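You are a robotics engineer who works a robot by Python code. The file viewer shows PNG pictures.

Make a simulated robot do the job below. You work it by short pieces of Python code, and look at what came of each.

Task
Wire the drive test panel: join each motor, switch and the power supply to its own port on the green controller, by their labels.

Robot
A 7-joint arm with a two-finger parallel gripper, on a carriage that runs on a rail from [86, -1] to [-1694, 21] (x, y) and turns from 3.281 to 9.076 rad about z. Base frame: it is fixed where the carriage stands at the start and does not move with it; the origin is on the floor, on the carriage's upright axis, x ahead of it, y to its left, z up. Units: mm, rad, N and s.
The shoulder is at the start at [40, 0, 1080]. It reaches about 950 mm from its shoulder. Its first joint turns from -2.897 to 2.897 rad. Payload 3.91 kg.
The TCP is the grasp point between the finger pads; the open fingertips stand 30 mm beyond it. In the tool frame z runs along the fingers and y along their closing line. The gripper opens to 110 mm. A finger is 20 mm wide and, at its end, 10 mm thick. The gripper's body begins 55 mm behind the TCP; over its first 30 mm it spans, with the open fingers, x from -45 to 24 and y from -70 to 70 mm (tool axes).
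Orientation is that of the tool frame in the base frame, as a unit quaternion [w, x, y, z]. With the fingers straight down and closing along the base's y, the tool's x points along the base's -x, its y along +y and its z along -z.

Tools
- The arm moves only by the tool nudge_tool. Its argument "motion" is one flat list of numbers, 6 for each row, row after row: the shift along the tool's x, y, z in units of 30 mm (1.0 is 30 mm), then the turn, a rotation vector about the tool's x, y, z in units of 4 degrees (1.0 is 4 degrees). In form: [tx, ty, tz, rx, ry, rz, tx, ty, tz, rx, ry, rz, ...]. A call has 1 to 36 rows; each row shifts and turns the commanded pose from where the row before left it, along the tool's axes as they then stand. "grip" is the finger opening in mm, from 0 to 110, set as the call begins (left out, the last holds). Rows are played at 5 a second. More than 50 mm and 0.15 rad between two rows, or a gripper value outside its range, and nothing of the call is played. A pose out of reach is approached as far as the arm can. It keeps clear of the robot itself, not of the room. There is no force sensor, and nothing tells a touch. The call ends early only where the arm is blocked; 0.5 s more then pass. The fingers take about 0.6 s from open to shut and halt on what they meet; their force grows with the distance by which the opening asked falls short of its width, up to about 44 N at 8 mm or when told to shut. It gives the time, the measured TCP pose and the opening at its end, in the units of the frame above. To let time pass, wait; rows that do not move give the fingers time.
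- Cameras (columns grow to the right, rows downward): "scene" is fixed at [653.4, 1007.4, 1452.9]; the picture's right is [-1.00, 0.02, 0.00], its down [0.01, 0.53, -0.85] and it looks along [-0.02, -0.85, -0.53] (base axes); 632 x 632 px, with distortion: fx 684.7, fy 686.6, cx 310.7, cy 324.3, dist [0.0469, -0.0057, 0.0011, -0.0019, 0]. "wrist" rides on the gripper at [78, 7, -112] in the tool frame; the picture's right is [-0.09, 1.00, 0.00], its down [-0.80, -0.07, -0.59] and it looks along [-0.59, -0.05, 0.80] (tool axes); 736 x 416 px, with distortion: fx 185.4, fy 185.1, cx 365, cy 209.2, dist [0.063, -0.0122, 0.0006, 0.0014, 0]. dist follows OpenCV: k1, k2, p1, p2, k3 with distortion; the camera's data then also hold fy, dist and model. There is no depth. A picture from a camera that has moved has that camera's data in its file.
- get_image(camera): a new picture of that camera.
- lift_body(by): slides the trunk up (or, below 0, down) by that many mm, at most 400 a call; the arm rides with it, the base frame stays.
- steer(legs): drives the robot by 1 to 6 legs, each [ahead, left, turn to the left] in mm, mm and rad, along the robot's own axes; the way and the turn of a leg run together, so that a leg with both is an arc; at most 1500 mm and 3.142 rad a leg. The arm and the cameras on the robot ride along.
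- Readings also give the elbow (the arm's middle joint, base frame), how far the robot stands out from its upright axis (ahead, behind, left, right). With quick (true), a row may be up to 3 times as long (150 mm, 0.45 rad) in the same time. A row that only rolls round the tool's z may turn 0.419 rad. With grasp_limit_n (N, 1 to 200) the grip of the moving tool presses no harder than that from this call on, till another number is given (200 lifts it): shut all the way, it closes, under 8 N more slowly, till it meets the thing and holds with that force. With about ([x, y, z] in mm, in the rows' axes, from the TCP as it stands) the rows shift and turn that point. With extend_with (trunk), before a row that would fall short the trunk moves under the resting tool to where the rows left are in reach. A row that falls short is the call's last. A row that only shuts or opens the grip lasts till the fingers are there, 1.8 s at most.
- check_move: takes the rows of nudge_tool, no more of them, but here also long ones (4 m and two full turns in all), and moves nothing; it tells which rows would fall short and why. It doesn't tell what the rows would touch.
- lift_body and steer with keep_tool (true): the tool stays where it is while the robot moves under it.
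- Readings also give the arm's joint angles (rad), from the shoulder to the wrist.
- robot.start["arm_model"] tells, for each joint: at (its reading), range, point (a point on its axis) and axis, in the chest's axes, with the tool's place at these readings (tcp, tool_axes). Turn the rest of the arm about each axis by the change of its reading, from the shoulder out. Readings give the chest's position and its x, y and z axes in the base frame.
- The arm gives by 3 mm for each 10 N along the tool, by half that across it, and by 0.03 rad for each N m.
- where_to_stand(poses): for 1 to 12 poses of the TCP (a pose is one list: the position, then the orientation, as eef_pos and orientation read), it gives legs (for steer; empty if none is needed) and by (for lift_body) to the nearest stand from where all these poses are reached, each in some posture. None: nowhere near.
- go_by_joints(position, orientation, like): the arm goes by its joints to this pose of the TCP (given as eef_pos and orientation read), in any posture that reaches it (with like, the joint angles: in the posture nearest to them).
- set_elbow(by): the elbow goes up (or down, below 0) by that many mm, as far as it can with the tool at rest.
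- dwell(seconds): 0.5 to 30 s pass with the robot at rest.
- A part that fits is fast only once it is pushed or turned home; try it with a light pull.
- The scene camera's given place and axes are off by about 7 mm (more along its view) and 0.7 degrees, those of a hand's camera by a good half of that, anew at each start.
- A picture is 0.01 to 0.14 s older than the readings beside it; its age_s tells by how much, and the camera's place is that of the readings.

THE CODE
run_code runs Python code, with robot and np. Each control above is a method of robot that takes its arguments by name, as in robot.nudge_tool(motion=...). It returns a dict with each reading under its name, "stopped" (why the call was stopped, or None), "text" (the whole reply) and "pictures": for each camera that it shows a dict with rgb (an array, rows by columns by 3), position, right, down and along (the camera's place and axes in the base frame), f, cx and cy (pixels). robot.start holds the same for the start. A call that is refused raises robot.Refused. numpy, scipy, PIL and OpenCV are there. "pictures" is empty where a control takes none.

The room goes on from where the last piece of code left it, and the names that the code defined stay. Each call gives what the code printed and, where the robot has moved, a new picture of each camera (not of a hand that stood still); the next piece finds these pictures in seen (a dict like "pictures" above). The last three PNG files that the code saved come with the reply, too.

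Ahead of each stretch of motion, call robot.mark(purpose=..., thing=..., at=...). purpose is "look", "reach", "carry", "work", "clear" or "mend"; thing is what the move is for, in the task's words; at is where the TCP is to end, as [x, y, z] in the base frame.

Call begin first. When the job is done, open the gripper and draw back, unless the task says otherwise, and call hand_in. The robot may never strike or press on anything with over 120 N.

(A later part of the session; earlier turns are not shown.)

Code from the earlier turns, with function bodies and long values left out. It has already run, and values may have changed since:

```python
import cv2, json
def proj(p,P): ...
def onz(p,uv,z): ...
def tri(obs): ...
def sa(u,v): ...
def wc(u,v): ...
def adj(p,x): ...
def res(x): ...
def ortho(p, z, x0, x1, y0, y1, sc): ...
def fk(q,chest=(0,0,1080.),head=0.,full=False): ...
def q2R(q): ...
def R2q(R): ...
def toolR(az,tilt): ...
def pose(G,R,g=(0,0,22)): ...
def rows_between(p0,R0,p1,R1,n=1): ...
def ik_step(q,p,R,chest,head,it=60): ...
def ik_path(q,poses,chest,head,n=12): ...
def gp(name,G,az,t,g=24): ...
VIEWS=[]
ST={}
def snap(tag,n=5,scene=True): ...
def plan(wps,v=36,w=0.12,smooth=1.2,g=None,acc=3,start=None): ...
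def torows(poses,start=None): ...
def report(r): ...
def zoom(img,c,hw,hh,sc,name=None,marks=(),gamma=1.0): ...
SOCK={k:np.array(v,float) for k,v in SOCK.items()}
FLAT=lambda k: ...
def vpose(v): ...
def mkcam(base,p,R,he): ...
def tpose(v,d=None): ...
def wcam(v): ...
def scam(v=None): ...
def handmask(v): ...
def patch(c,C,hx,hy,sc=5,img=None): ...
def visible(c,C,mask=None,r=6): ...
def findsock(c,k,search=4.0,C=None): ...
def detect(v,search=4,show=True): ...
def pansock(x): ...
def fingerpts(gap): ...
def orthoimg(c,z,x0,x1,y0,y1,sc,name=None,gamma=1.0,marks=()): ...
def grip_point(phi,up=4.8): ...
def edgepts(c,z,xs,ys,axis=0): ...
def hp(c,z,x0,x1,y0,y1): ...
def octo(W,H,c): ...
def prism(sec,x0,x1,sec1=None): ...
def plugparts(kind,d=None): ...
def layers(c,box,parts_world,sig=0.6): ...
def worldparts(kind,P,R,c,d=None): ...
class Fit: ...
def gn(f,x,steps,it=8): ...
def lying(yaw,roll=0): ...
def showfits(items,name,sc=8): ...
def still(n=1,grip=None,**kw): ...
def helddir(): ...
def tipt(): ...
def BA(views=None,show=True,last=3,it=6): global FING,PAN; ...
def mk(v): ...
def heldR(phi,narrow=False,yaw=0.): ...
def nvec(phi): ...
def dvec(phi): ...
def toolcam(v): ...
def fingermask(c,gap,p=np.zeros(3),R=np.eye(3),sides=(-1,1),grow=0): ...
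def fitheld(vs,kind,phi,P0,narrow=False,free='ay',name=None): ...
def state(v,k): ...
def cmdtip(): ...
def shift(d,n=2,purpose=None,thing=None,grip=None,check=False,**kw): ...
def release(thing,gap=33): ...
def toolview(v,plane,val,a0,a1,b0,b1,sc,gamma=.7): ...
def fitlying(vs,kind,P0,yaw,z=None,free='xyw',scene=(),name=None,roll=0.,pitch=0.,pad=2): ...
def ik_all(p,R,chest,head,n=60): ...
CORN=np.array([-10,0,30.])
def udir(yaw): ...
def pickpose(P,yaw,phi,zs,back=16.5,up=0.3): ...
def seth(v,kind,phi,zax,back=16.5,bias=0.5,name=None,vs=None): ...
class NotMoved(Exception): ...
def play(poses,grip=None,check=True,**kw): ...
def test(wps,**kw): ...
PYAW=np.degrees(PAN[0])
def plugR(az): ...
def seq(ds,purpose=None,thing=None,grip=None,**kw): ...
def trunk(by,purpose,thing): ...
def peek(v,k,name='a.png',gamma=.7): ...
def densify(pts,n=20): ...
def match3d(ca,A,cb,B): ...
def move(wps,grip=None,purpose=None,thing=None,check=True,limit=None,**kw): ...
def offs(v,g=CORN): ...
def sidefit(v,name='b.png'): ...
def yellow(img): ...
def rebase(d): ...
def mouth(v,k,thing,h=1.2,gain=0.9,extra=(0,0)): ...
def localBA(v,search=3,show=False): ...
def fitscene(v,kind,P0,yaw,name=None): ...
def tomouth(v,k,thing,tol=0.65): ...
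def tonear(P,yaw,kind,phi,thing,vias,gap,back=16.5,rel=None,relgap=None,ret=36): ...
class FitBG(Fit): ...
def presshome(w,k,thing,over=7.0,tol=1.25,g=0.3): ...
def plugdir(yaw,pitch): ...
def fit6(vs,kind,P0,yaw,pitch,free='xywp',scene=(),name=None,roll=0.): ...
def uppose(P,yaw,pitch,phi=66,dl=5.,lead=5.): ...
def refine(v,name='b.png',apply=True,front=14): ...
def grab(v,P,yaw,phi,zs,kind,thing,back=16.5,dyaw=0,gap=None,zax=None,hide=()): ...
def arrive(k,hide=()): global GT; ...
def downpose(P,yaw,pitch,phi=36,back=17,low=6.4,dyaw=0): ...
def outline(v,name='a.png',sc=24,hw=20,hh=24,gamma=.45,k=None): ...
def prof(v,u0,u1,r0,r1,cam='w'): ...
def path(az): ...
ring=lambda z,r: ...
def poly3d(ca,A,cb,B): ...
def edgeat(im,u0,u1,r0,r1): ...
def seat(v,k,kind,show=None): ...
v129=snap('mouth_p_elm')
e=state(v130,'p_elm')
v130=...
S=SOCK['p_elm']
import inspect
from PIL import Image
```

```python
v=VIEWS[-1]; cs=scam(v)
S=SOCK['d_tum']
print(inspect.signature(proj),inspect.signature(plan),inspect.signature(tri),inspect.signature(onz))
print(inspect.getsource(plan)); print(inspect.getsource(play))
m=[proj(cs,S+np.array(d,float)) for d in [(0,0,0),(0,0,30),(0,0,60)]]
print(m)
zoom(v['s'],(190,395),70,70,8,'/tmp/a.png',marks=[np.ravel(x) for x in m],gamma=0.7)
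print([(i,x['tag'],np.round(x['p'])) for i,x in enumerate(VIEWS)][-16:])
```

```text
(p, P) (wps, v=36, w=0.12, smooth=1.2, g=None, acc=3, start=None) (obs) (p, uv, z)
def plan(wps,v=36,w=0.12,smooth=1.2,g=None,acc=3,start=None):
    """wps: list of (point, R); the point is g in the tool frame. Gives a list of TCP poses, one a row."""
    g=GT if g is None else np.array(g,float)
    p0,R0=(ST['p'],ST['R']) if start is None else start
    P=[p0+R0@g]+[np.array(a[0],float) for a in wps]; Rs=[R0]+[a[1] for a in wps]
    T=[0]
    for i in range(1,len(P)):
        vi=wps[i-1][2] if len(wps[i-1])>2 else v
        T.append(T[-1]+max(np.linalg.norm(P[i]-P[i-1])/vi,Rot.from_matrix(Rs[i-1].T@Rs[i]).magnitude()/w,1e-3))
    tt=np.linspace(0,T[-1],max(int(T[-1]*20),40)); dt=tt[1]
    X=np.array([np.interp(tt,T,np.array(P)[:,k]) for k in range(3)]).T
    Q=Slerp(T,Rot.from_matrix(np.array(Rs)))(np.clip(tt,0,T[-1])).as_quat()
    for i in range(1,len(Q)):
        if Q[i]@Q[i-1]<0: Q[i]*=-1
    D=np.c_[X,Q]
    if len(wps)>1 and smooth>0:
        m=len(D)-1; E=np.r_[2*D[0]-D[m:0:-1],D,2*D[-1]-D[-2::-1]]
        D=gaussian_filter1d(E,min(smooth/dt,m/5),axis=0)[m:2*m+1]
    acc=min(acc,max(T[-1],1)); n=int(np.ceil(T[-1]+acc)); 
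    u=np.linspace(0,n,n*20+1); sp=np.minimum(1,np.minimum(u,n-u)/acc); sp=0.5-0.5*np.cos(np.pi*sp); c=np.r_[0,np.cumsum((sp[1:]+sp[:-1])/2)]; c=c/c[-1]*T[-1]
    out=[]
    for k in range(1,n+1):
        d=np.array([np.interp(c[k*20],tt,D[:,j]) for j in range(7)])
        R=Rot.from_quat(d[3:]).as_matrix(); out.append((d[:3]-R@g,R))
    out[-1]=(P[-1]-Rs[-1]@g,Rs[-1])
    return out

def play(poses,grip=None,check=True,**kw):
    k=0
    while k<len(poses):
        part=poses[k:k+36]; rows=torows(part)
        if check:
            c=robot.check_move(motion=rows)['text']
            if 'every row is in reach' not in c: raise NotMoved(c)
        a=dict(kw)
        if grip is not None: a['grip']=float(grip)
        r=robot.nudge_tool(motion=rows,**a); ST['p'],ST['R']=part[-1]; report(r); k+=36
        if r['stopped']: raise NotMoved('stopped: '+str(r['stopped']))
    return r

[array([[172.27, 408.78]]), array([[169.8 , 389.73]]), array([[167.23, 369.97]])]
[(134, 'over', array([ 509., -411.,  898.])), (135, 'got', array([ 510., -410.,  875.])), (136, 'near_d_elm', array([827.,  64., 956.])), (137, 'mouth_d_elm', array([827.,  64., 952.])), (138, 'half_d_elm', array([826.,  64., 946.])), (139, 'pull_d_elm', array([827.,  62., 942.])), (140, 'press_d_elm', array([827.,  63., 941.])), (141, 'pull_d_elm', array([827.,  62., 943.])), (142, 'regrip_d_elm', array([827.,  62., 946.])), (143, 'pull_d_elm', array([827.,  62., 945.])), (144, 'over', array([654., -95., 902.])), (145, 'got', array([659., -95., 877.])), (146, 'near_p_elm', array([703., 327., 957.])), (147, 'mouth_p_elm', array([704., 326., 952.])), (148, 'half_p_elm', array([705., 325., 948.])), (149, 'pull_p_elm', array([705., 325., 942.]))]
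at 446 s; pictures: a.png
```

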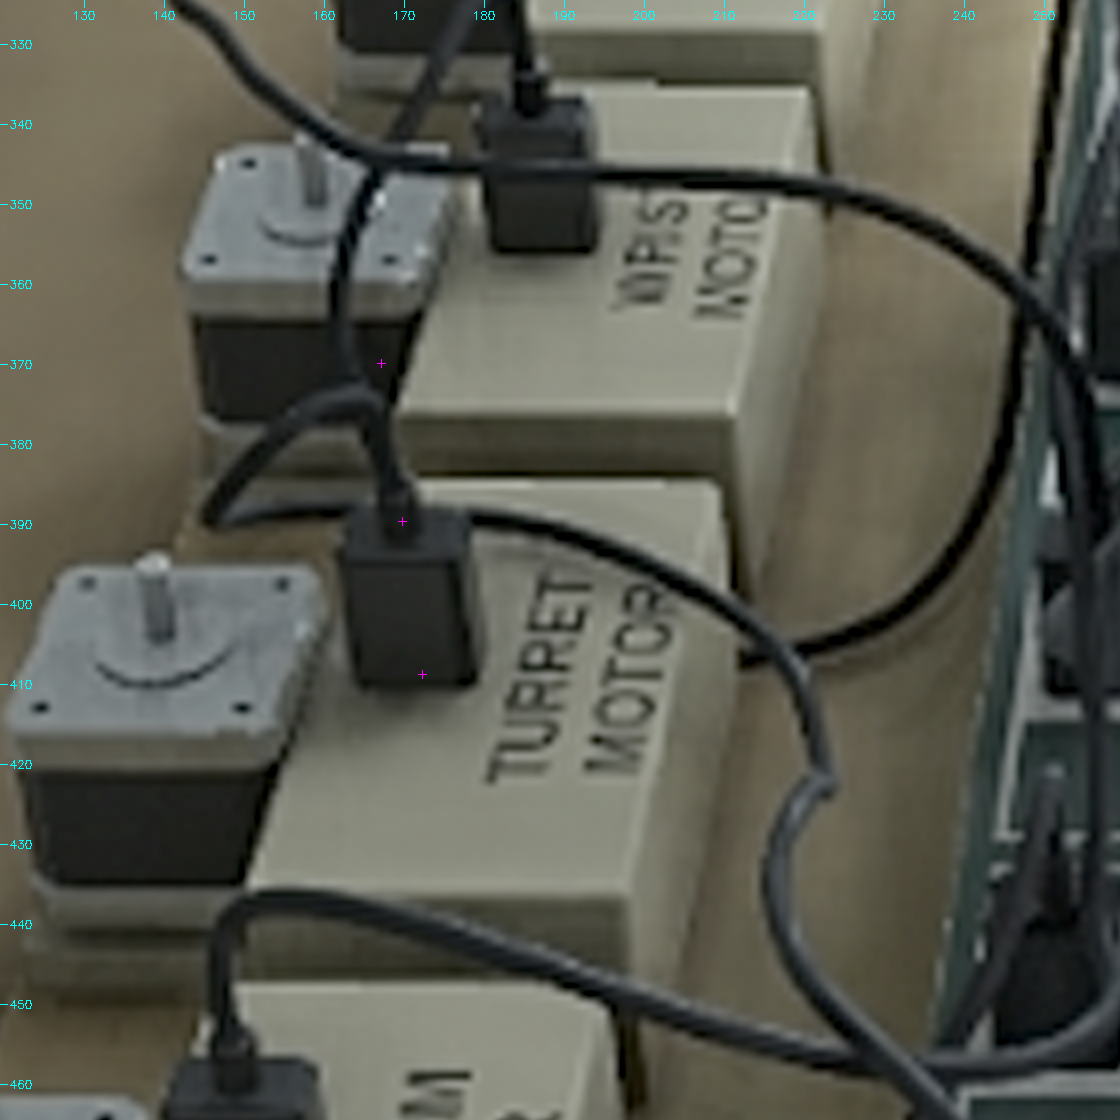

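```python
TIPC=np.array([0,0,30.]); S=SOCK['d_tum']; az=180+PYAW
G0=ST['p']+ST['R']@TIPC
Rf=toolR(az,-10)
wps=[(G0-42*ST['R'][:,2]+[0,0,4],ST['R'],14),
     (np.array([698,327,1016.]),toolR(az,-30),28),
     (np.array([760,326,1030.]),toolR(az,-19)),
     (np.r_[S[0]-6,S[1],1008.],toolR(az,-11)),
     (np.r_[S[0]+0.5,S[1]+0.5,968.],Rf,20)]
t=test(wps,g=TIPC,v=36,w=0.12); print(t)
if 'every row is in reach' in t:
    release('black plug in the ELBOW MOTOR port',26)
    move(wps,g=TIPC,v=36,w=0.12,purpose='mend',thing='black plug in the TURRET MOTOR socket, not quite home')
    v131=snap('over_d_tum'); print(v131['p'],ST['p'],v131['p']+v131['R']@TIPC)
    cw=wcam(v131); m=[np.ravel(proj(cw,S+np.array(d,float))) for d in [(0,0,0),(0,0,28),(-10,7,0),(-10,-7,0),(-10,7,28),(-10,-7,28)]]
    zoom(v131['w']['rgb'],m[1],110,80,6,'/tmp/a.png',marks=m,gamma=0.7)
    zoom(v131['s'],(200,380),90,90,6,'/tmp/b.png',gamma=0.7)
```

```text
would fall short: row 12 (row 12: the arm is stretched; short by 19.0 mm and 0.017 rad; the last pose is in reach with the trunk moved by 50.0 mm; with extend_with the robot looks for a place from which the rows are in reach)
at 446 s; pictures: scene, wrist
```

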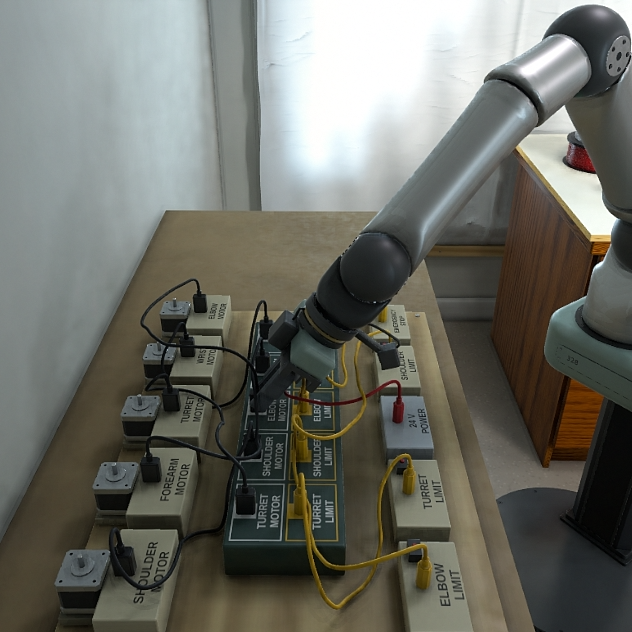

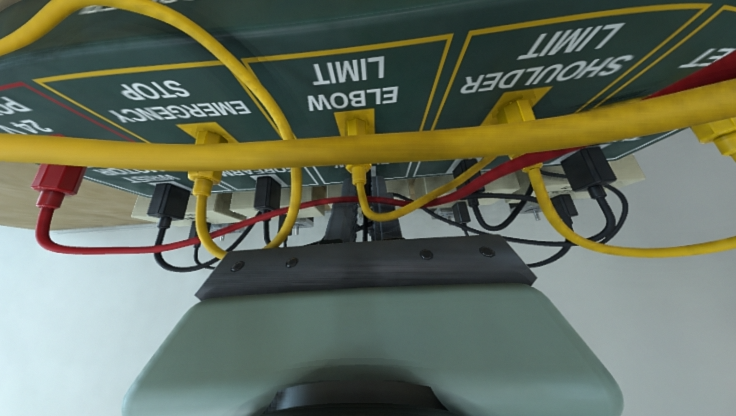

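```python
def pathT(tl):
    Rf=toolR(az,tl); zt=Rf[:,2]
    end=np.r_[S[0]+0.5-1.5,S[1]+0.5,S[2]+12]
    return [(G0-42*ST['R'][:,2]+[0,0,4],ST['R'],14),
     (np.array([698,327,1014.]),toolR(az,-33),28),
     (np.array([755,326,1026.]),toolR(az,(tl-33)/2)),
     (end-92*zt,Rf),
     (end-48*zt,Rf,20)],end,Rf
for tl in (-16,-20,-24):
    wps,end,Rf=pathT(tl)
    print(tl,np.round([w[0] for w in wps]).tolist(),test(wps,g=TIPC,v=36,w=0.12)[:150], '|', test(wps+[(end+[0,0,-14],Rf)],g=TIPC,v=36,w=0.12)[:100])
```

```text
-16 [[700.0, 327.0, 960.0], [698.0, 327.0, 1014.0], [755.0, 326.0, 1026.0], [804.0, 326.0, 1007.0], [816.0, 326.0, 964.0]] every row is in reach | every row is in reach
-20 [[700.0, 327.0, 960.0], [698.0, 327.0, 1014.0], [755.0, 326.0, 1026.0], [798.0, 326.0, 1005.0], [813.0, 326.0, 963.0]] every row is in reach | every row is in reach
-24 [[700.0, 327.0, 960.0], [698.0, 327.0, 1014.0], [755.0, 326.0, 1026.0], [792.0, 326.0, 1002.0], [810.0, 326.0, 962.0]] every row is in reach | every row is in reach
at 446 s; pictures: scene, wrist
```

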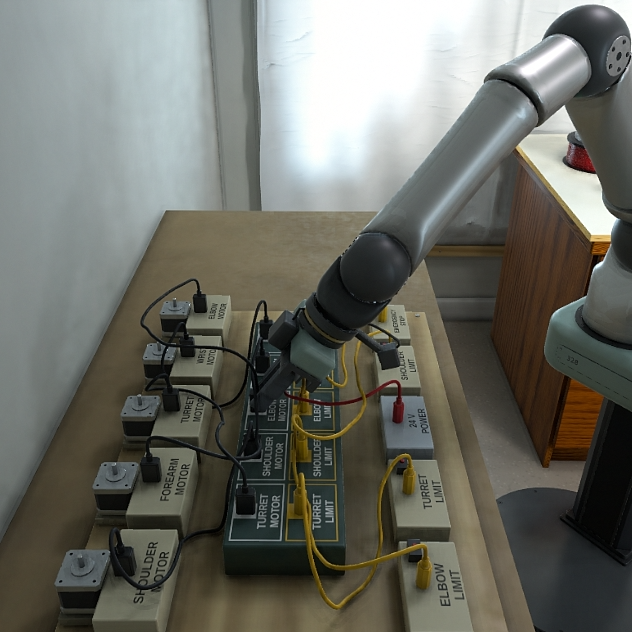

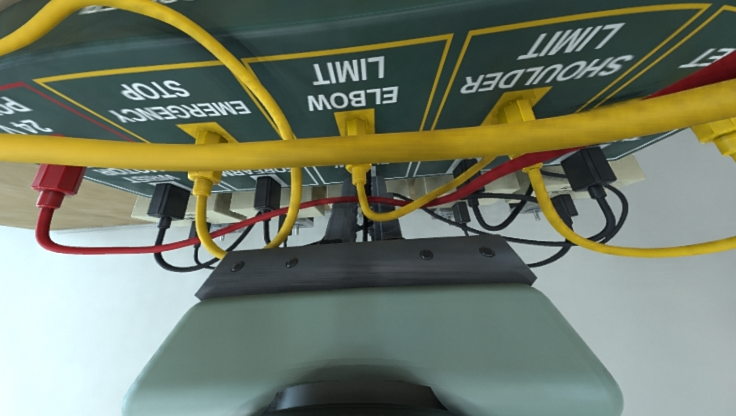

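```python
wps,end,Rf=pathT(-20)
release('black plug in the ELBOW MOTOR port',26)
move(wps,g=TIPC,v=36,w=0.12,purpose='mend',thing='black plug in the TURRET MOTOR socket, not quite home')
v131=snap('over_d_tum'); print(v131['p'],ST['p'],v131['p']+v131['R']@TIPC)
cw=wcam(v131); m=[np.ravel(proj(cw,S+np.array(d,float))) for d in [(0,0,0),(0,0,28),(-10,7,0),(-10,-7,0),(-10,7,28),(-10,-7,28)]]
zoom(v131['w']['rgb'],m[1],90,70,7,'/tmp/a.png',marks=m,gamma=0.7)
zoom(v131['s'],(200,380),90,90,6,'/tmp/b.png',gamma=0.7)
for k in ['p_elm','d_elm','d_tum']: print(k,seat(v131,k,'k')[0])
```

```text
t 446.6 tcp [705.9, 326.1, 945.3] err [-1.3  -0.59 -1.16] rot err [ 0.03 -0.02  0.27] gap 25.7 q [0.117, 0.599, 0.091, 1.625, -0.841, 0.525, 1.246] elbow [333.6, 144.5, 1299.3] chest [90.1, -0.5, 1005.9] 
t 449.8 tcp [799.8, 323.8, 989.4] err [-2.57 -2.01 -2.22] rot err [-0.11 -0.28  0.02] gap 25.7 q [0.311, 0.902, 0.323, 0.888, -0.476, 1.096, 0.663] elbow [421.2, 133.5, 1211.8] chest [90.1, -0.5, 1005.9] 
[801.21 322.75 990.85] [802.37 325.81 991.62] [811.63 322.55 962.72]
p_elm 0.7723924440415634
d_elm 0.47273379786947367
d_tum 1.1981202986111898
at 450 s; pictures: scene, wrist, a.png, b.png
```

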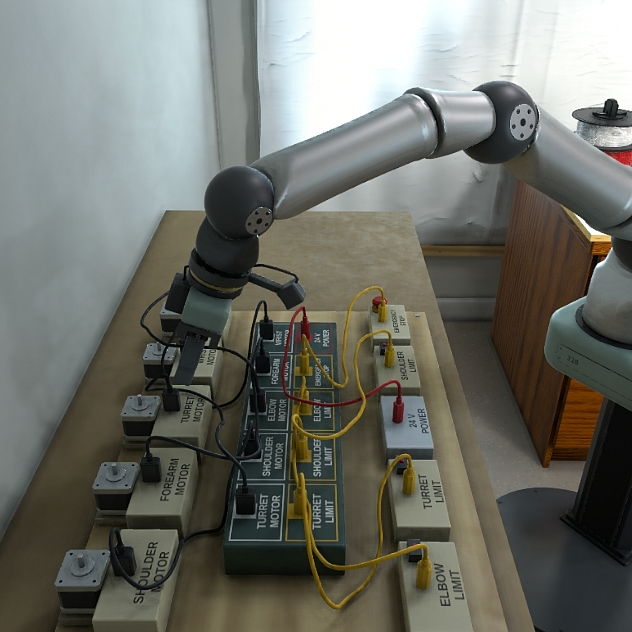

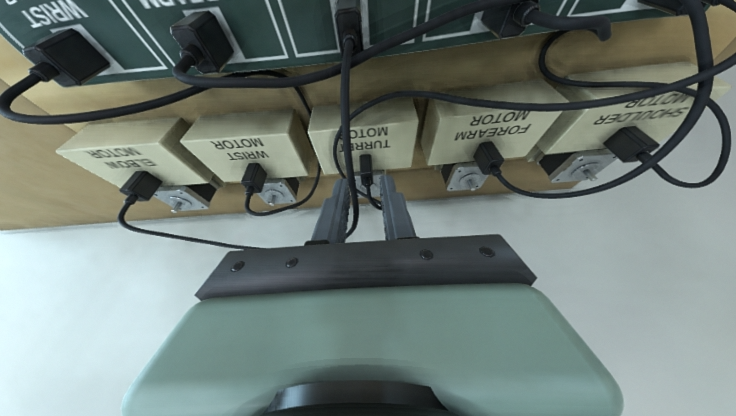

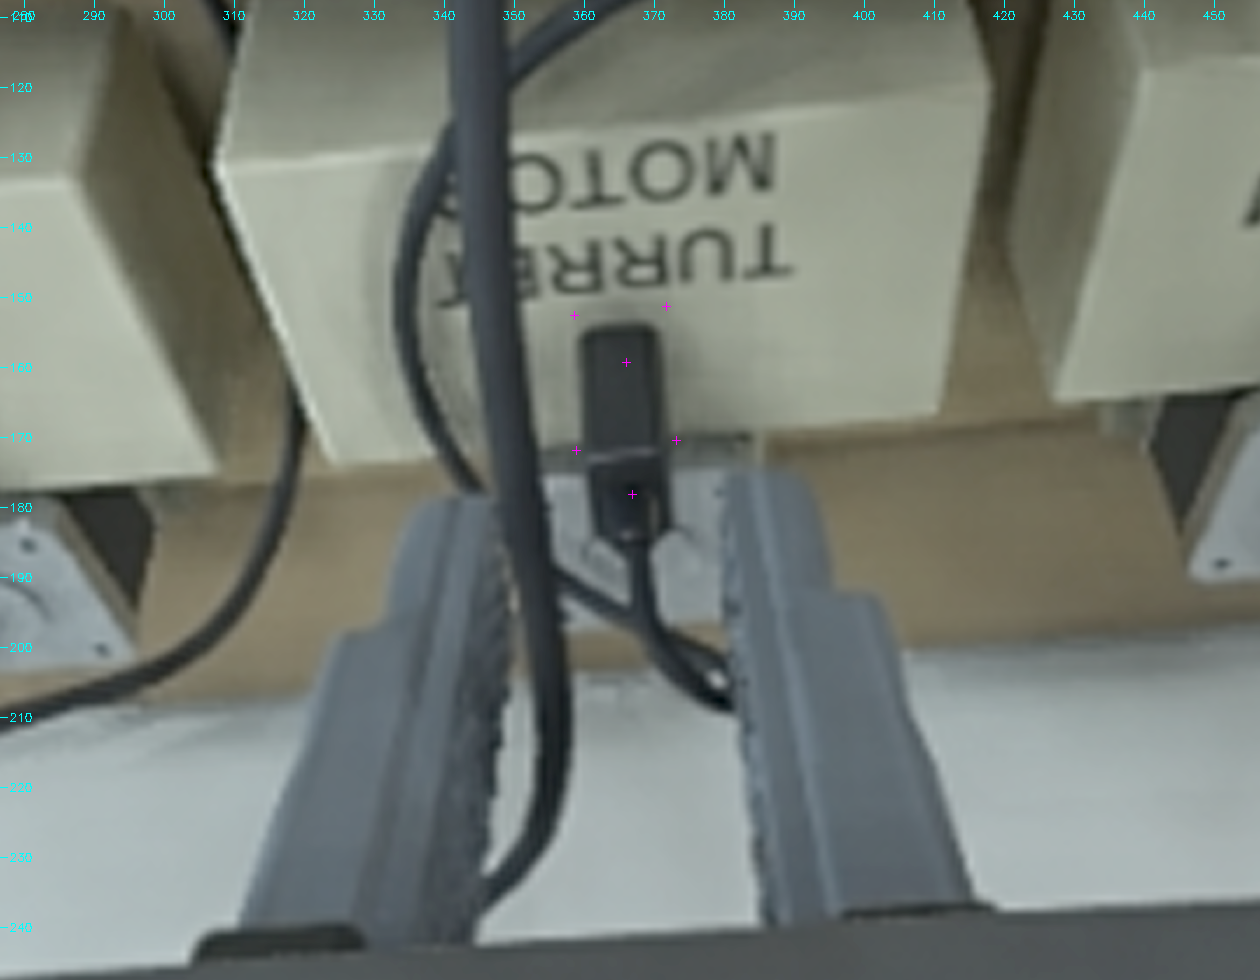

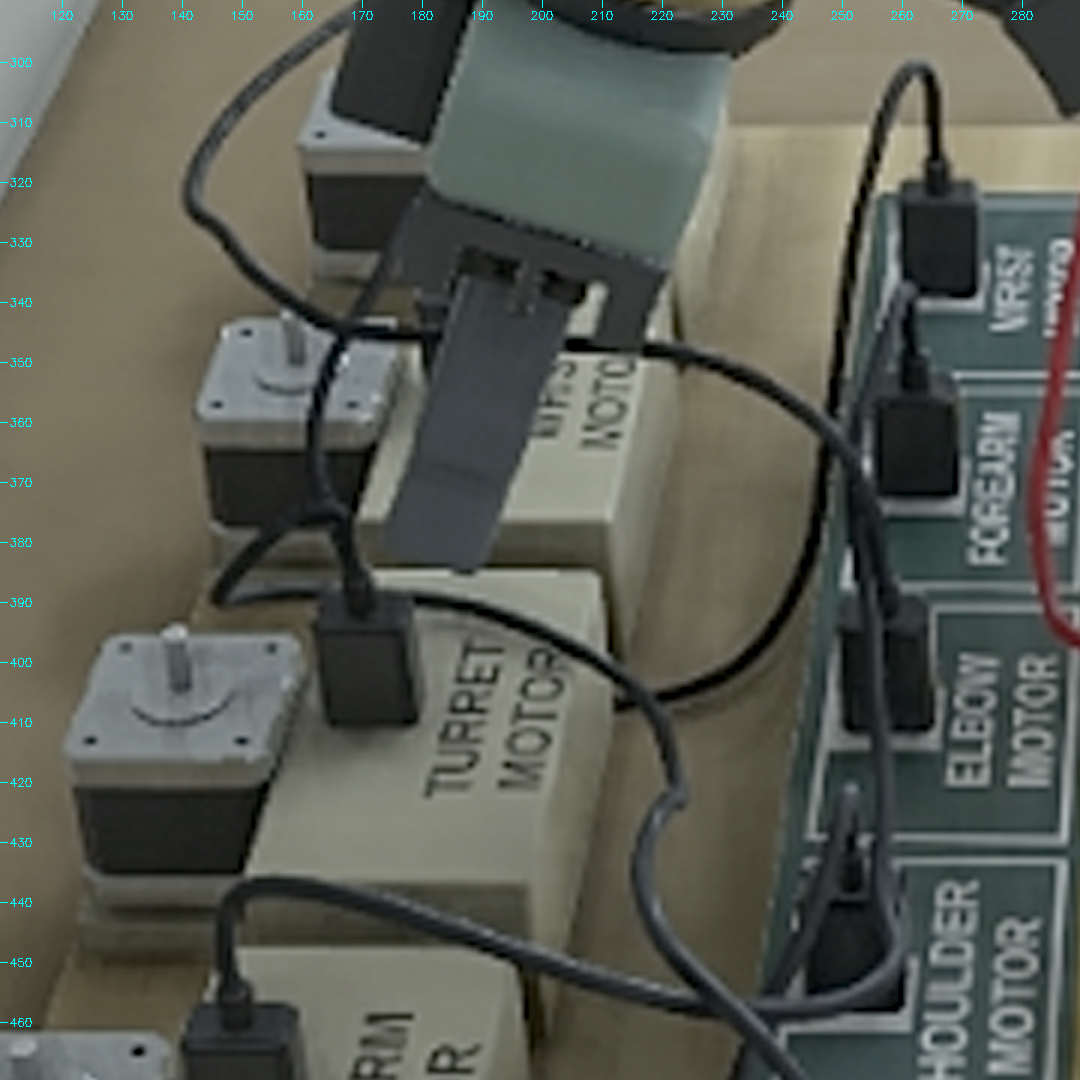

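```python
cs=scam(v131); cw=wcam(v131)
from scipy.interpolate import interp1d
def dens(P,n=200):
    P=np.array(P,float); s=np.r_[0,np.cumsum(np.linalg.norm(np.diff(P,axis=0),axis=1))]; return interp1d(s,P,axis=0,kind='quadratic')(np.linspace(0,s[-1],n))
def curve3(Ws,Ss,zr=(905,1060)):
    W=dens(Ws,400)
    for uv in Ss:
        zs=np.arange(zr[0],zr[1],0.5); P=np.array([np.ravel(onz(cs,uv,z)) for z in zs]); q=proj(cw,P)
        d=np.linalg.norm(q[:,None]-W[None],axis=2).min(1)
        loc=[i for i in range(1,len(d)-1) if d[i]<=d[i-1] and d[i]<d[i+1] and d[i]<2.5]
        print(uv,[(np.round(P[i]).tolist(),np.round(q[i]).tolist()) for i in loc])
print('ELM'); curve3([(348,50),(345,80),(345,110),(347,150),(351,180),(355,205),(353,226),(345,237),(310,247),(265,249),(200,242),(150,234),(125,222)],[(256,385),(253,372),(247,360),(235,351),(220,347.5),(206,347),(180,345),(165,344),(152,336),(141,322)])
print('TUM'); curve3([(368,186),(369,197),(374,205),(381,209),(386,207),(380,202),(366,196),(355,189),(343,176),(335,158),(335,141),(342,126),(352,116),(368,107),(400,96),(450,99),(520,106)],[(168,383),(164,375),(156,377),(146,389),(156,388),(180,389),(195,394),(208,400),(218,409),(222,421)])
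Image.fromarray(v131['w']['rgb']).resize((1472,832),Image.LANCZOS).save('/tmp/a.png')
```

```text
ELM
(256, 385) [([712.0, 442.0, 1030.0], [353.0, 214.0]), ([712.0, 443.0, 1032.0], [218.0, 243.0])]
(253, 372) [([726.0, 324.0, 962.0], [346.0, 70.0])]
(247, 360) [([733.0, 322.0, 979.0], [345.0, 105.0])]
(235, 351) [([747.0, 321.0, 991.0], [347.0, 148.0])]
(220, 347.5) [([765.0, 320.0, 996.0], [351.0, 180.0])]
(206, 347) [([781.0, 319.0, 996.0], [354.0, 199.0])]
(180, 345) [([813.0, 314.0, 996.0], [354.0, 223.0])]
(165, 344) [([833.0, 308.0, 993.0], [350.0, 232.0])]
(152, 336) [([852.0, 292.0, 994.0], [336.0, 243.0])]
(141, 322) [([875.0, 247.0, 987.0], [301.0, 248.0])]
TUM
(168, 383) [([837.0, 303.0, 930.0], [347.0, 181.0]), ([831.0, 325.0, 947.0], [368.0, 188.0])]
(164, 375) [([834.0, 328.0, 961.0], [371.0, 201.0]), ([831.0, 341.0, 970.0], [386.0, 206.0])]
(156, 377) [([843.0, 331.0, 960.0], [375.0, 205.0]), ([841.0, 339.0, 966.0], [383.0, 209.0])]
(146, 389) [([861.0, 320.0, 934.0], [365.0, 196.0]), ([860.0, 322.0, 936.0], [367.0, 197.0]), ([859.0, 325.0, 938.0], [369.0, 198.0]), ([858.0, 328.0, 940.0], [372.0, 199.0]), ([857.0, 331.0, 942.0], [375.0, 200.0]), ([857.0, 334.0, 944.0], [377.0, 200.0]), ([856.0, 336.0, 946.0], [379.0, 201.0]), ([855.0, 338.0, 948.0], [381.0, 202.0])]
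(156, 388) [([852.0, 305.0, 924.0], [351.0, 186.0]), ([852.0, 306.0, 925.0], [352.0, 186.0]), ([847.0, 324.0, 938.0], [368.0, 192.0])]
(180, 389) [([825.0, 293.0, 913.0], [336.0, 163.0])]
(195, 394) [([806.0, 296.0, 907.0], [335.0, 144.0])]
(208, 400) [([787.0, 308.0, 906.0], [343.0, 125.0])]
(218, 409) [([771.0, 332.0, 911.0], [368.0, 107.0])]
(222, 421) [([762.0, 364.0, 918.0], [410.0, 95.0]), ([762.0, 366.0, 920.0], [414.0, 95.0]), ([762.0, 369.0, 922.0], [418.0, 96.0]), ([761.0, 372.0, 925.0], [423.0, 96.0]), ([761.0, 374.0, 927.0], [427.0, 96.0]), ([760.0, 376.0, 929.0], [432.0, 97.0]), ([760.0, 378.0, 930.0], [435.0, 97.0]), ([760.0, 380.0, 932.0], [438.0, 97.0]), ([760.0, 382.0, 934.0], [442.0, 98.0]), ([759.0, 383.0, 934.0], [444.0, 98.0]), ([759.0, 385.0, 936.0], [447.0, 98.0]), ([759.0, 386.0, 937.0], [450.0, 99.0]), ([759.0, 387.0, 938.0], [452.0, 99.0]), ([758.0, 389.0, 939.0], [455.0, 99.0]), ([758.0, 390.0, 940.0], [457.0, 99.0]), ([758.0, 391.0, 941.0], [460.0, 99.0]), ([758.0, 392.0, 942.0], [462.0, 100.0]), ([757.0, 395.0, 944.0], [469.0, 100.0]), ([757.0, 397.0, 946.0], [473.0, 101.0]), ([757.0, 399.0, 948.0], [477.0, 101.0]), ([757.0, 401.0, 949.0], [481.0, 101.0]), ([756.0, 404.0, 952.0], [489.0, 102.0]), ([755.0, 408.0, 955.0], [499.0, 103.0]), ([754.0, 415.0, 961.0], [519.0, 105.0]), ([740.0, 502.0, 1034.0], [385.0, 209.0])]
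at 450 s; pictures: a.png
```

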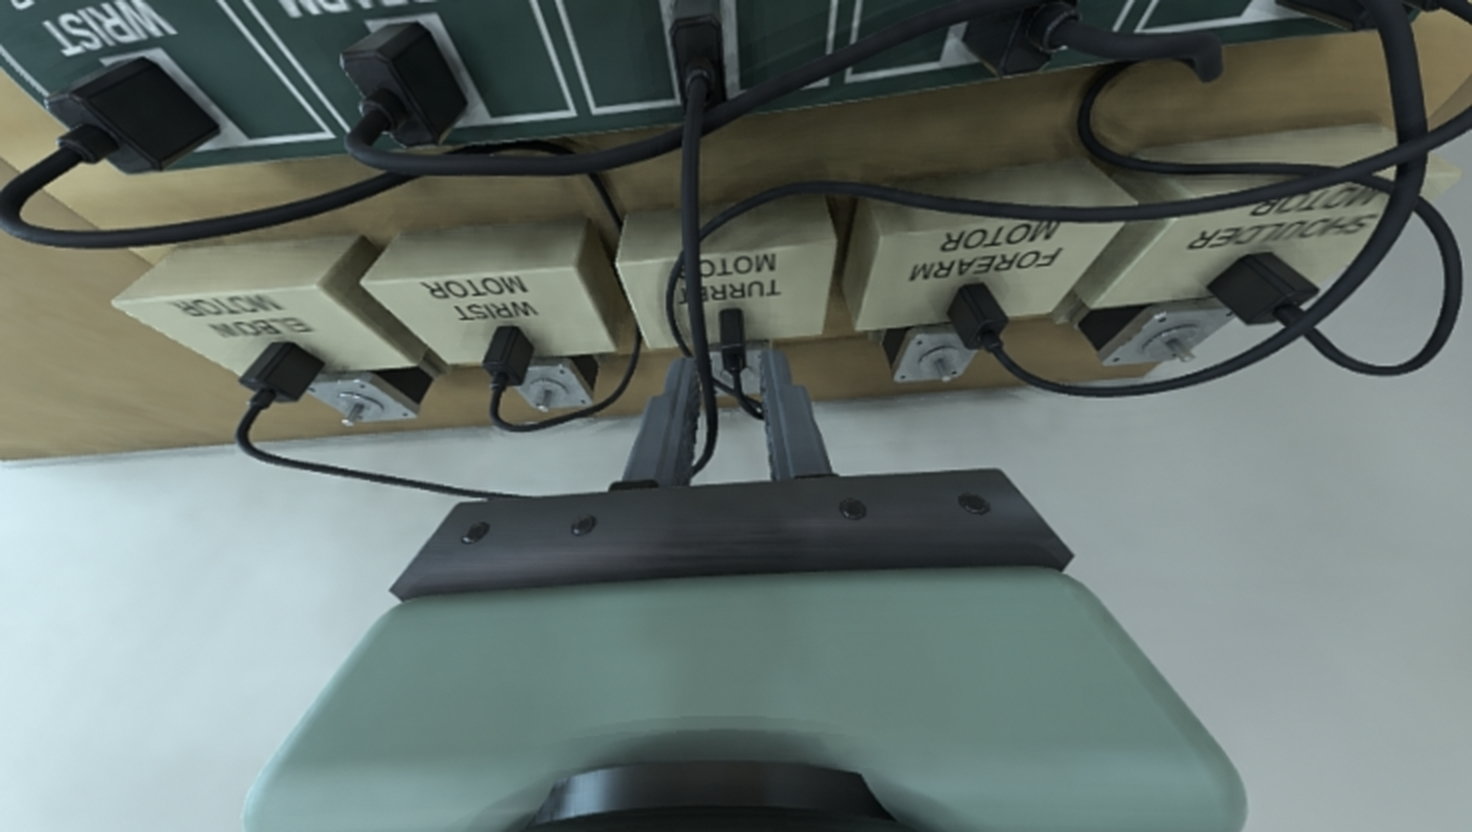

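```python
G=ST['p']+ST['R']@TIPC
wps=[(G+14*ST['R'][:,2]+[0,1.8,0],ST['R'],14),(G+48*ST['R'][:,2]+[0,1.9,0],ST['R'],14)]
move(wps,g=TIPC,v=14,purpose='mend',thing='black plug in the TURRET MOTOR socket, not quite home')
v132=snap('round_d_tum'); print(v132['p'],ST['p'],v132['p']+v132['R']@TIPC)
cw=wcam(v132); m=[np.ravel(proj(cw,S+np.array(d,float))) for d in [(0,0,0),(0,0,28),(-8.5,6,1),(-8.5,-6,1),(-8.5,6,27),(-8.5,-6,27)]]
zoom(v132['w']['rgb'],m[1],80,65,8,'/tmp/a.png',marks=m,gamma=0.7)
zoom(v132['s'],(200,380),90,90,6,'/tmp/b.png',gamma=0.7)
```

```text
t 451.5 tcp [818.1, 326.4, 944.9] err [-0.69 -1.1  -1.62] rot err [-0.11 -0.28  0.02] gap 25.7 q [0.302, 0.993, 0.305, 0.836, -0.482, 1.052, 0.658] elbow [438.5, 142.6, 1184.4] chest [90.1, -0.5, 1005.9] 
[817.5  326.89 944.94] [818.79 327.5  946.52] [827.84 326.71 916.78]
at 452 s; pictures: scene, wrist, a.png, b.png
```

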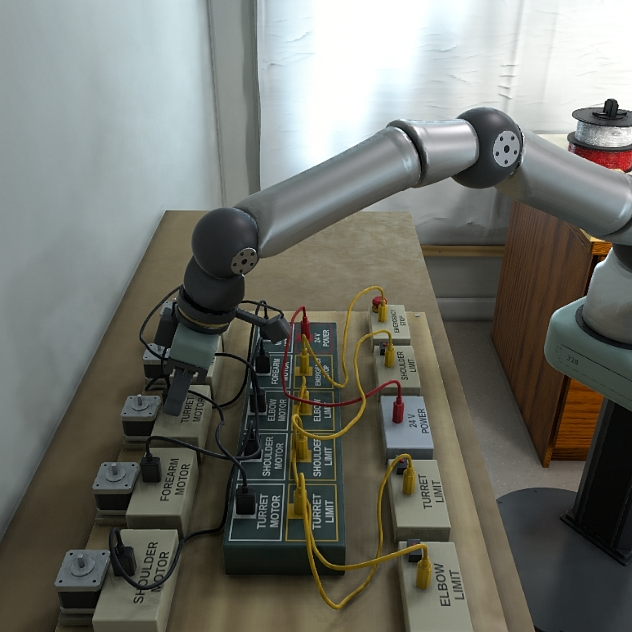

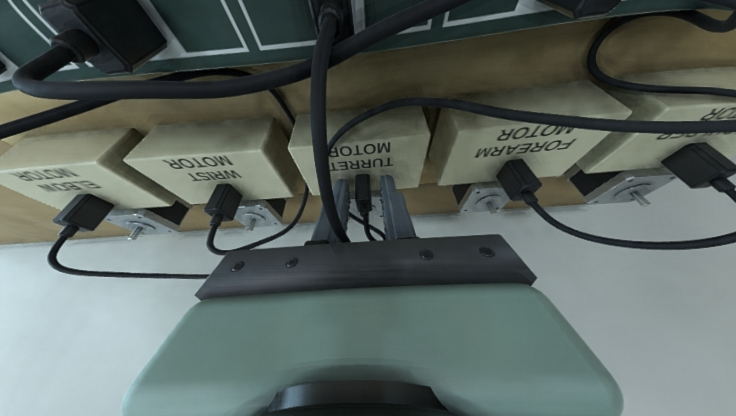

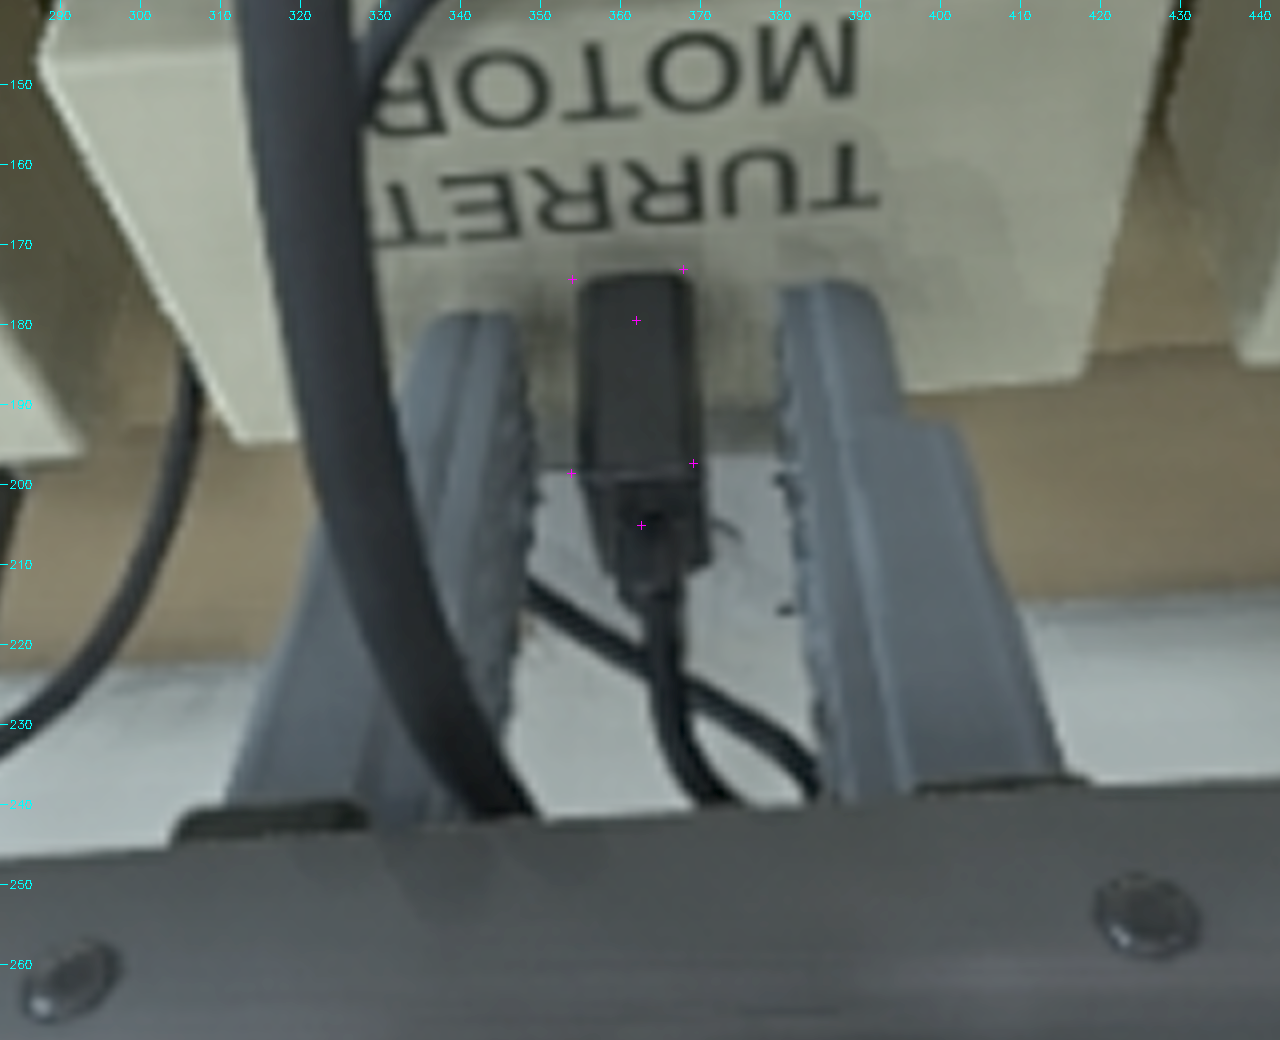

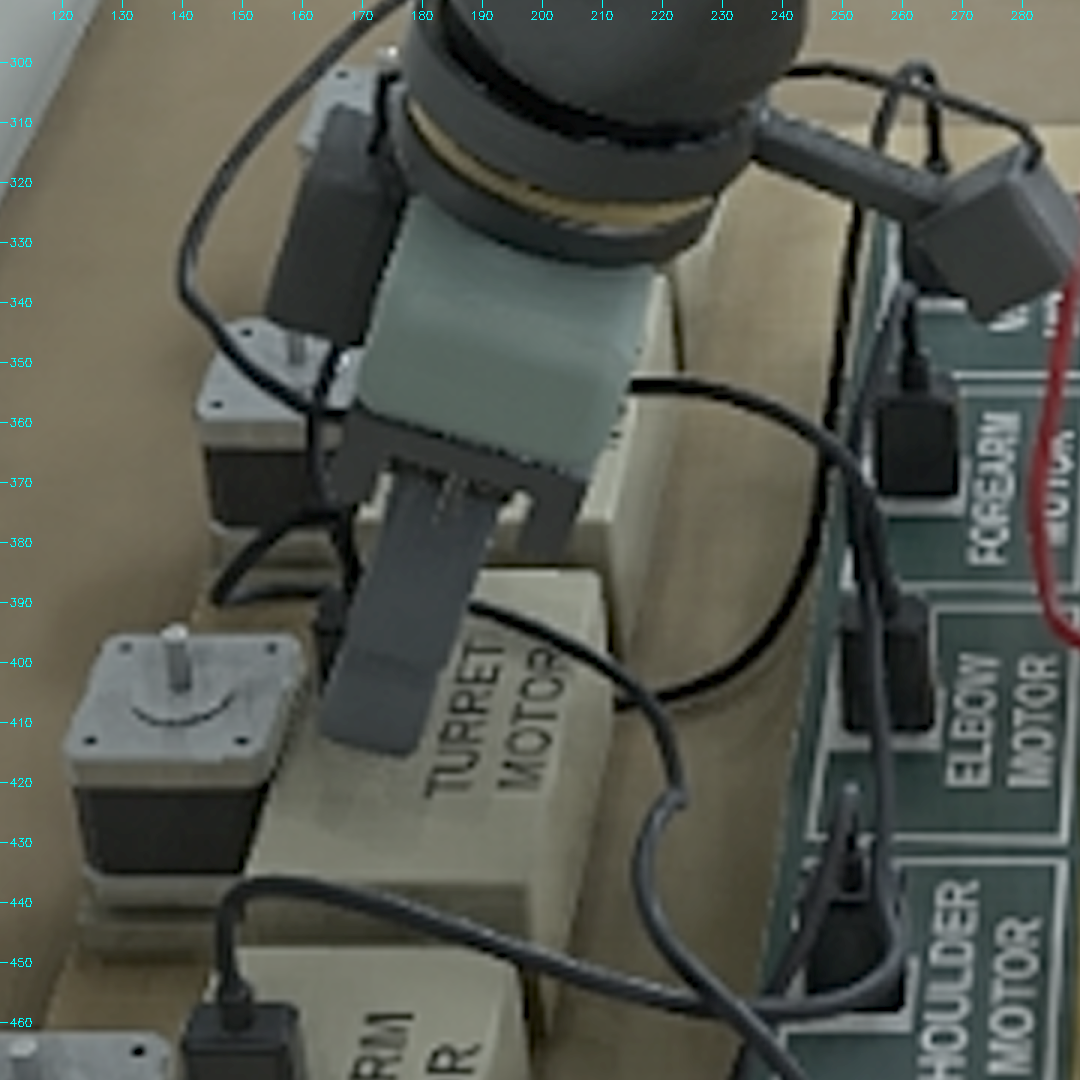

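```python
th='black plug in the TURRET MOTOR socket'
seq([(0,-1.2,0)]+[(0,0,0)]*2,'mend',th,grip=0)
v133=snap('regrip_d_tum'); print('gap',ST['r']['finger_gap'],v133['p'],ST['p'])
if 9<ST['r']['finger_gap']<15:
    seq([(0,0,-2.9)]*4+[(0,0,0)]+[(0,0,3.95)]*3+[(0,0,0)],'work',th)
    v134=snap('pull_d_tum'); print(v134['p'],ST['p'])
    a=zoom(v133['w']['rgb'],(364,192),45,45,8,gamma=0.7); b=zoom(v134['w']['rgb'],(364,192),45,45,8,gamma=0.7)
    Image.fromarray(np.hstack([a,b])).save('/tmp/a.png')
    a=zoom(v133['s'],(172,398),30,30,12,gamma=0.7); b=zoom(v134['s'],(172,398),30,30,12,gamma=0.7)
    Image.fromarray(np.hstack([a,b])).save('/tmp/b.png')
```

```text
t 452.2 tcp [817.4, 324.8, 944.2] err [-1.39 -1.5  -2.32] rot err [-0.11 -0.28  0.02] gap 11.7 q [0.304, 0.99, 0.305, 0.843, -0.48, 1.049, 0.658] elbow [437.7, 143.7, 1186.1] chest [90.1, -0.5, 1005.9] 
gap 11.7 [817.03 323.63 944.61] [818.79 326.3  946.52]
t 454.1 tcp [817.3, 324.0, 943.6] err [-1.49 -2.3  -3.17] rot err [ 0.   -0.28  0.04] gap 11.7 q [0.304, 0.99, 0.302, 0.846, -0.478, 1.045, 0.658] elbow [435.7, 145.0, 1184.1] chest [90.1, -0.5, 1005.7] 
[818.33 326.09 944.08] [818.79 326.3  946.77]
at 454 s; pictures: scene, wrist, a.png, b.png
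```

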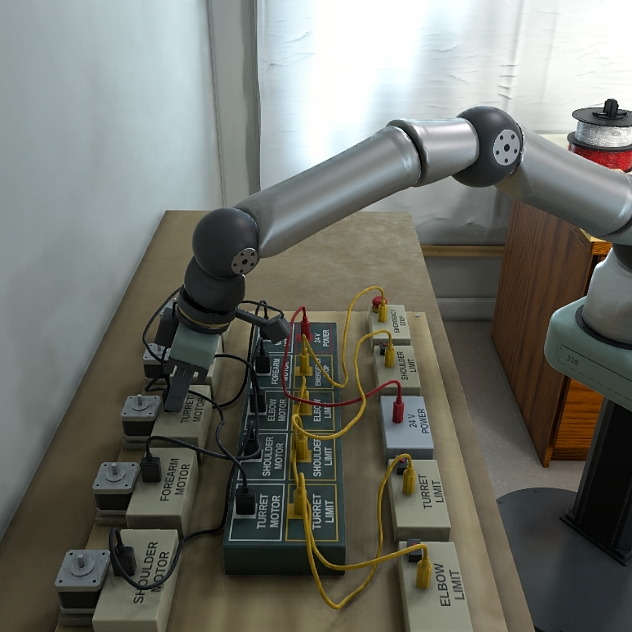

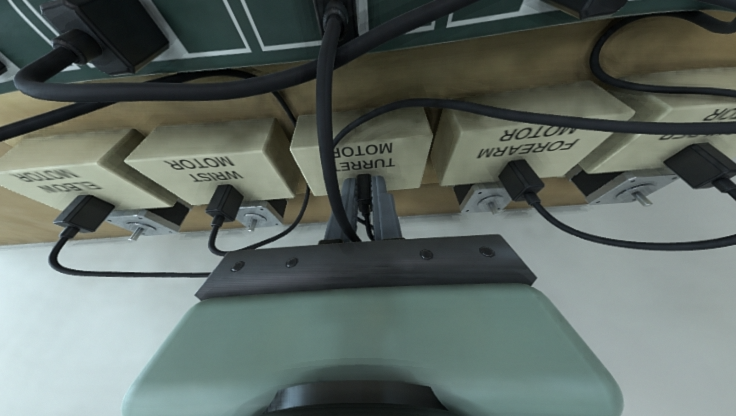

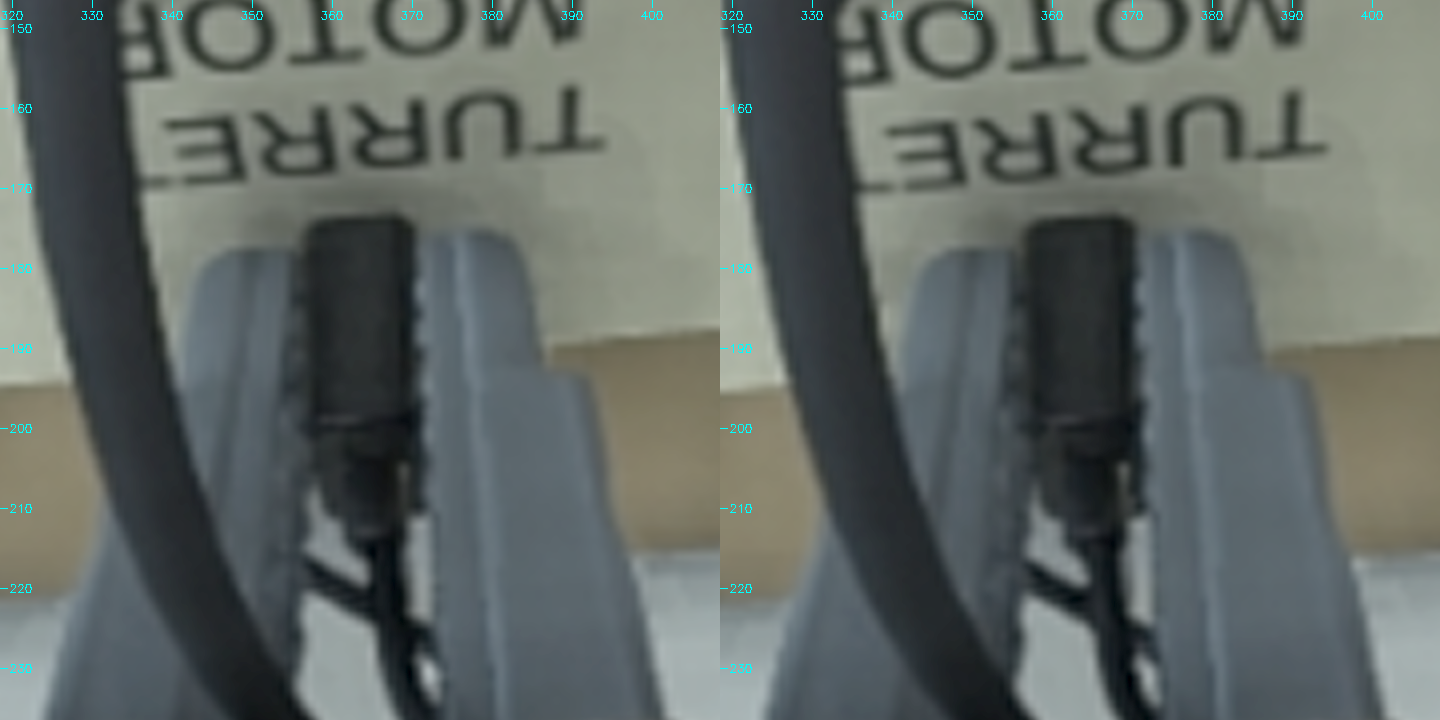

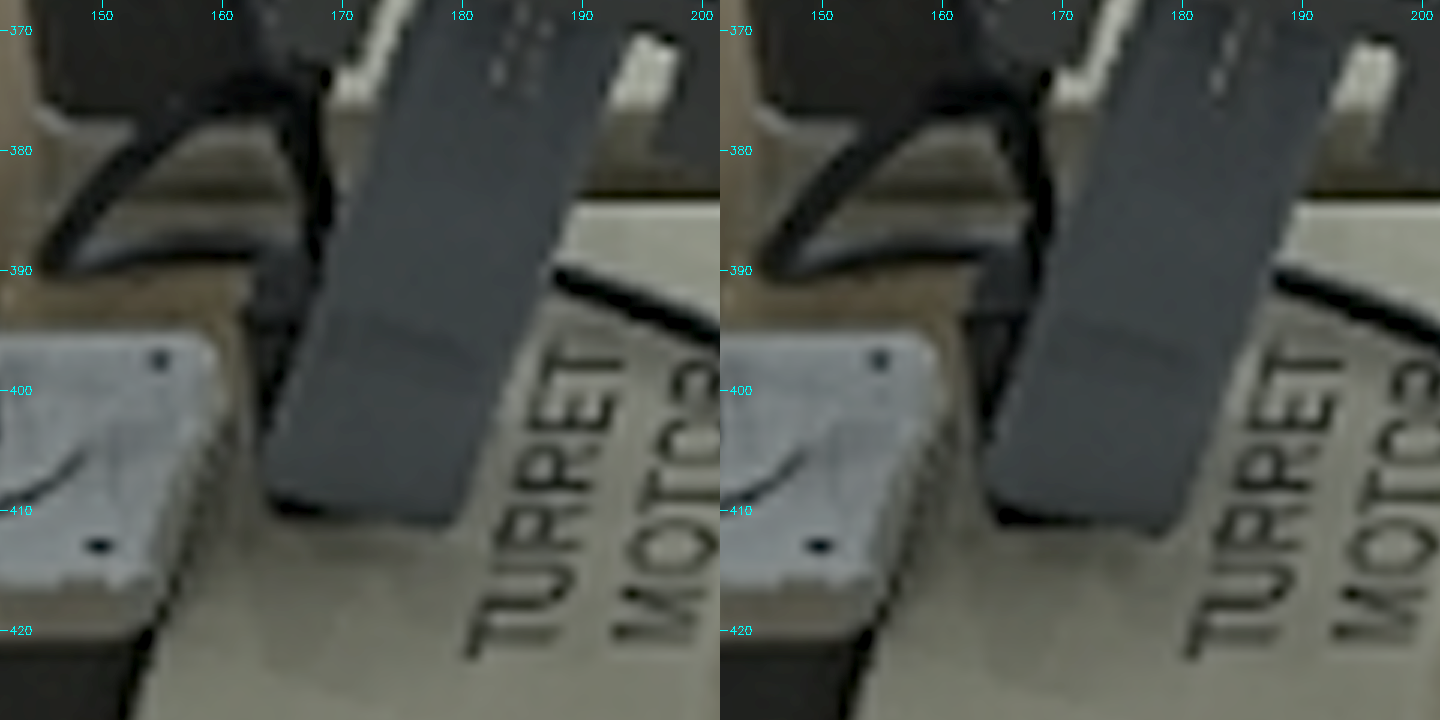

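```python
for nm,v in [('before',VIEWS[149]),('131',v131),('133',v133),('134',v134)]:
    print(nm,[np.round(edgeat(v['s'],u0,u1,408,415),2) for u0,u1 in [(166,169),(167,171),(169,173)]])
    print(np.round(v['s'][407:416,166:170].astype(float).mean((1,2))))
# shift of the label relative to the hand
def shiftof(a,b,box):
    x0,y0,x1,y1=box; A=cv2.cvtColor(a,cv2.COLOR_RGB2GRAY).astype(np.float32); B=cv2.cvtColor(b,cv2.COLOR_RGB2GRAY).astype(np.float32)
    M=np.array([[1,0,x0],[0,1,y0]],np.float32); _,M=cv2.findTransformECC(A[y0:y1,x0:x1],B,M,cv2.MOTION_TRANSLATION,(3,100,1e-6),None,1); return M[:,2]-[x0,y0]
print('label',shiftof(v133['w']['rgb'],v134['w']['rgb'],(345,146,398,170)),'plug',shiftof(v133['w']['rgb'],v134['w']['rgb'],(358,171,371,204)))
print('finger in scene',shiftof(v133['s'],v134['s'],(174,366,200,386)))
cs=scam(v134); print(proj(cs,S+[0,6,0]),proj(cs,S+[0,6,1]))
cw=wcam(v134); print(proj(cw,S+[-25,0,0]),proj(cw,S+[-25,0,1]))
```

```text
before [array([12., 12.,  8., 19., 30., 36., 43.]), array([12., 12.,  9., 16., 27., 34., 44.]), array([13., 12.,  9., 19., 32., 38., 49.])]
[13. 12. 12.  8. 19. 30. 36. 43. 52.]
131 [array([13., 13., 10., 22., 36., 42., 50.]), array([13., 13., 10., 20., 33., 40., 49.]), array([13., 13., 10., 22., 37., 43., 51.])]
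[14. 13. 13. 10. 22. 36. 42. 50. 57.]
133 [array([33., 24.,  4., 19., 39., 43., 44.]), array([32., 29., 11., 20., 39., 40., 43.]), array([32., 30., 21., 25., 42., 41., 42.])]
[34. 33. 24.  4. 19. 39. 43. 44. 51.]
134 [array([33., 31., 14.,  1., 35., 44., 43.]), array([32., 30., 21.,  3., 35., 41., 41.]), array([33., 30., 27., 10., 36., 41., 42.])]
[34. 33. 31. 14.  1. 35. 44. 43. 49.]
label [0.24 0.68] plug [0.05 0.05]
finger in scene [0.3  0.16]
[[171.46 411.81]] [[171.38 411.18]]
[[360.44 158.76]] [[360.46 159.64]]
at 454 s; pictures: none, as the robot has not moved
```

```python
G=ST['p']+ST['R']@TIPC; zt=ST['R'][:,2]
wps=[(G-40*zt,ST['R'],16),(G-125*zt,ST['R'],30)]
t=test(wps,g=TIPC,v=30); print(t)
if 'every row is in reach' in t:
    release('black plug in the TURRET MOTOR socket',26)
    move(wps,g=TIPC,v=30,purpose='clear',thing='black plug in the TURRET MOTOR socket')
    v135=snap('after_d_tum',n=8)
    for k in SOCK:
        if k[2:] in ('elm','wrm','tum','fom','shm'): print(k,round(seat(v135,k,'k')[0],2))
    print(np.round(v135['s'][407:416,166:170].astype(float).mean((1,2))))
    zoom(v135['s'],(280,460),230,170,3,'/tmp/a.png',gamma=0.75)
    Image.fromarray(v135['w']['rgb']).resize((1472,832),Image.LANCZOS).save('/tmp/b.png')
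```

```text
every row is in reach
t 454.9 tcp [817.4, 323.9, 943.9] err [-1.39 -2.4  -2.87] rot err [ 0.   -0.28  0.04] gap 25.6 q [0.304, 0.99, 0.3, 0.846, -0.476, 1.045, 0.656] elbow [435.7, 145.0, 1184.1] chest [90.1, -0.5, 1005.9] 
t 457.1 tcp [774.9, 325.8, 1061.9] err [-1.14 -1.05 -2.33] rot err [ 0.   -0.28  0.04] gap 25.6 q [0.307, 0.798, 0.354, 0.883, -0.466, 1.21, 0.658] elbow [399.0, 131.1, 1246.5] chest [89.3, -1.6, 1004.1] 
p_wrm 0.26
p_fom 0.69
p_elm 0.7
p_shm 0.76
p_tum 0.55
d_elm -0.31
d_wrm -0.39
d_tum 0.64
d_fom -0.15
d_shm -0.07
[14. 14. 14. 11.  4. 39. 50. 57. 63.]
at 457 s; pictures: scene, wrist, a.png, b.png
```

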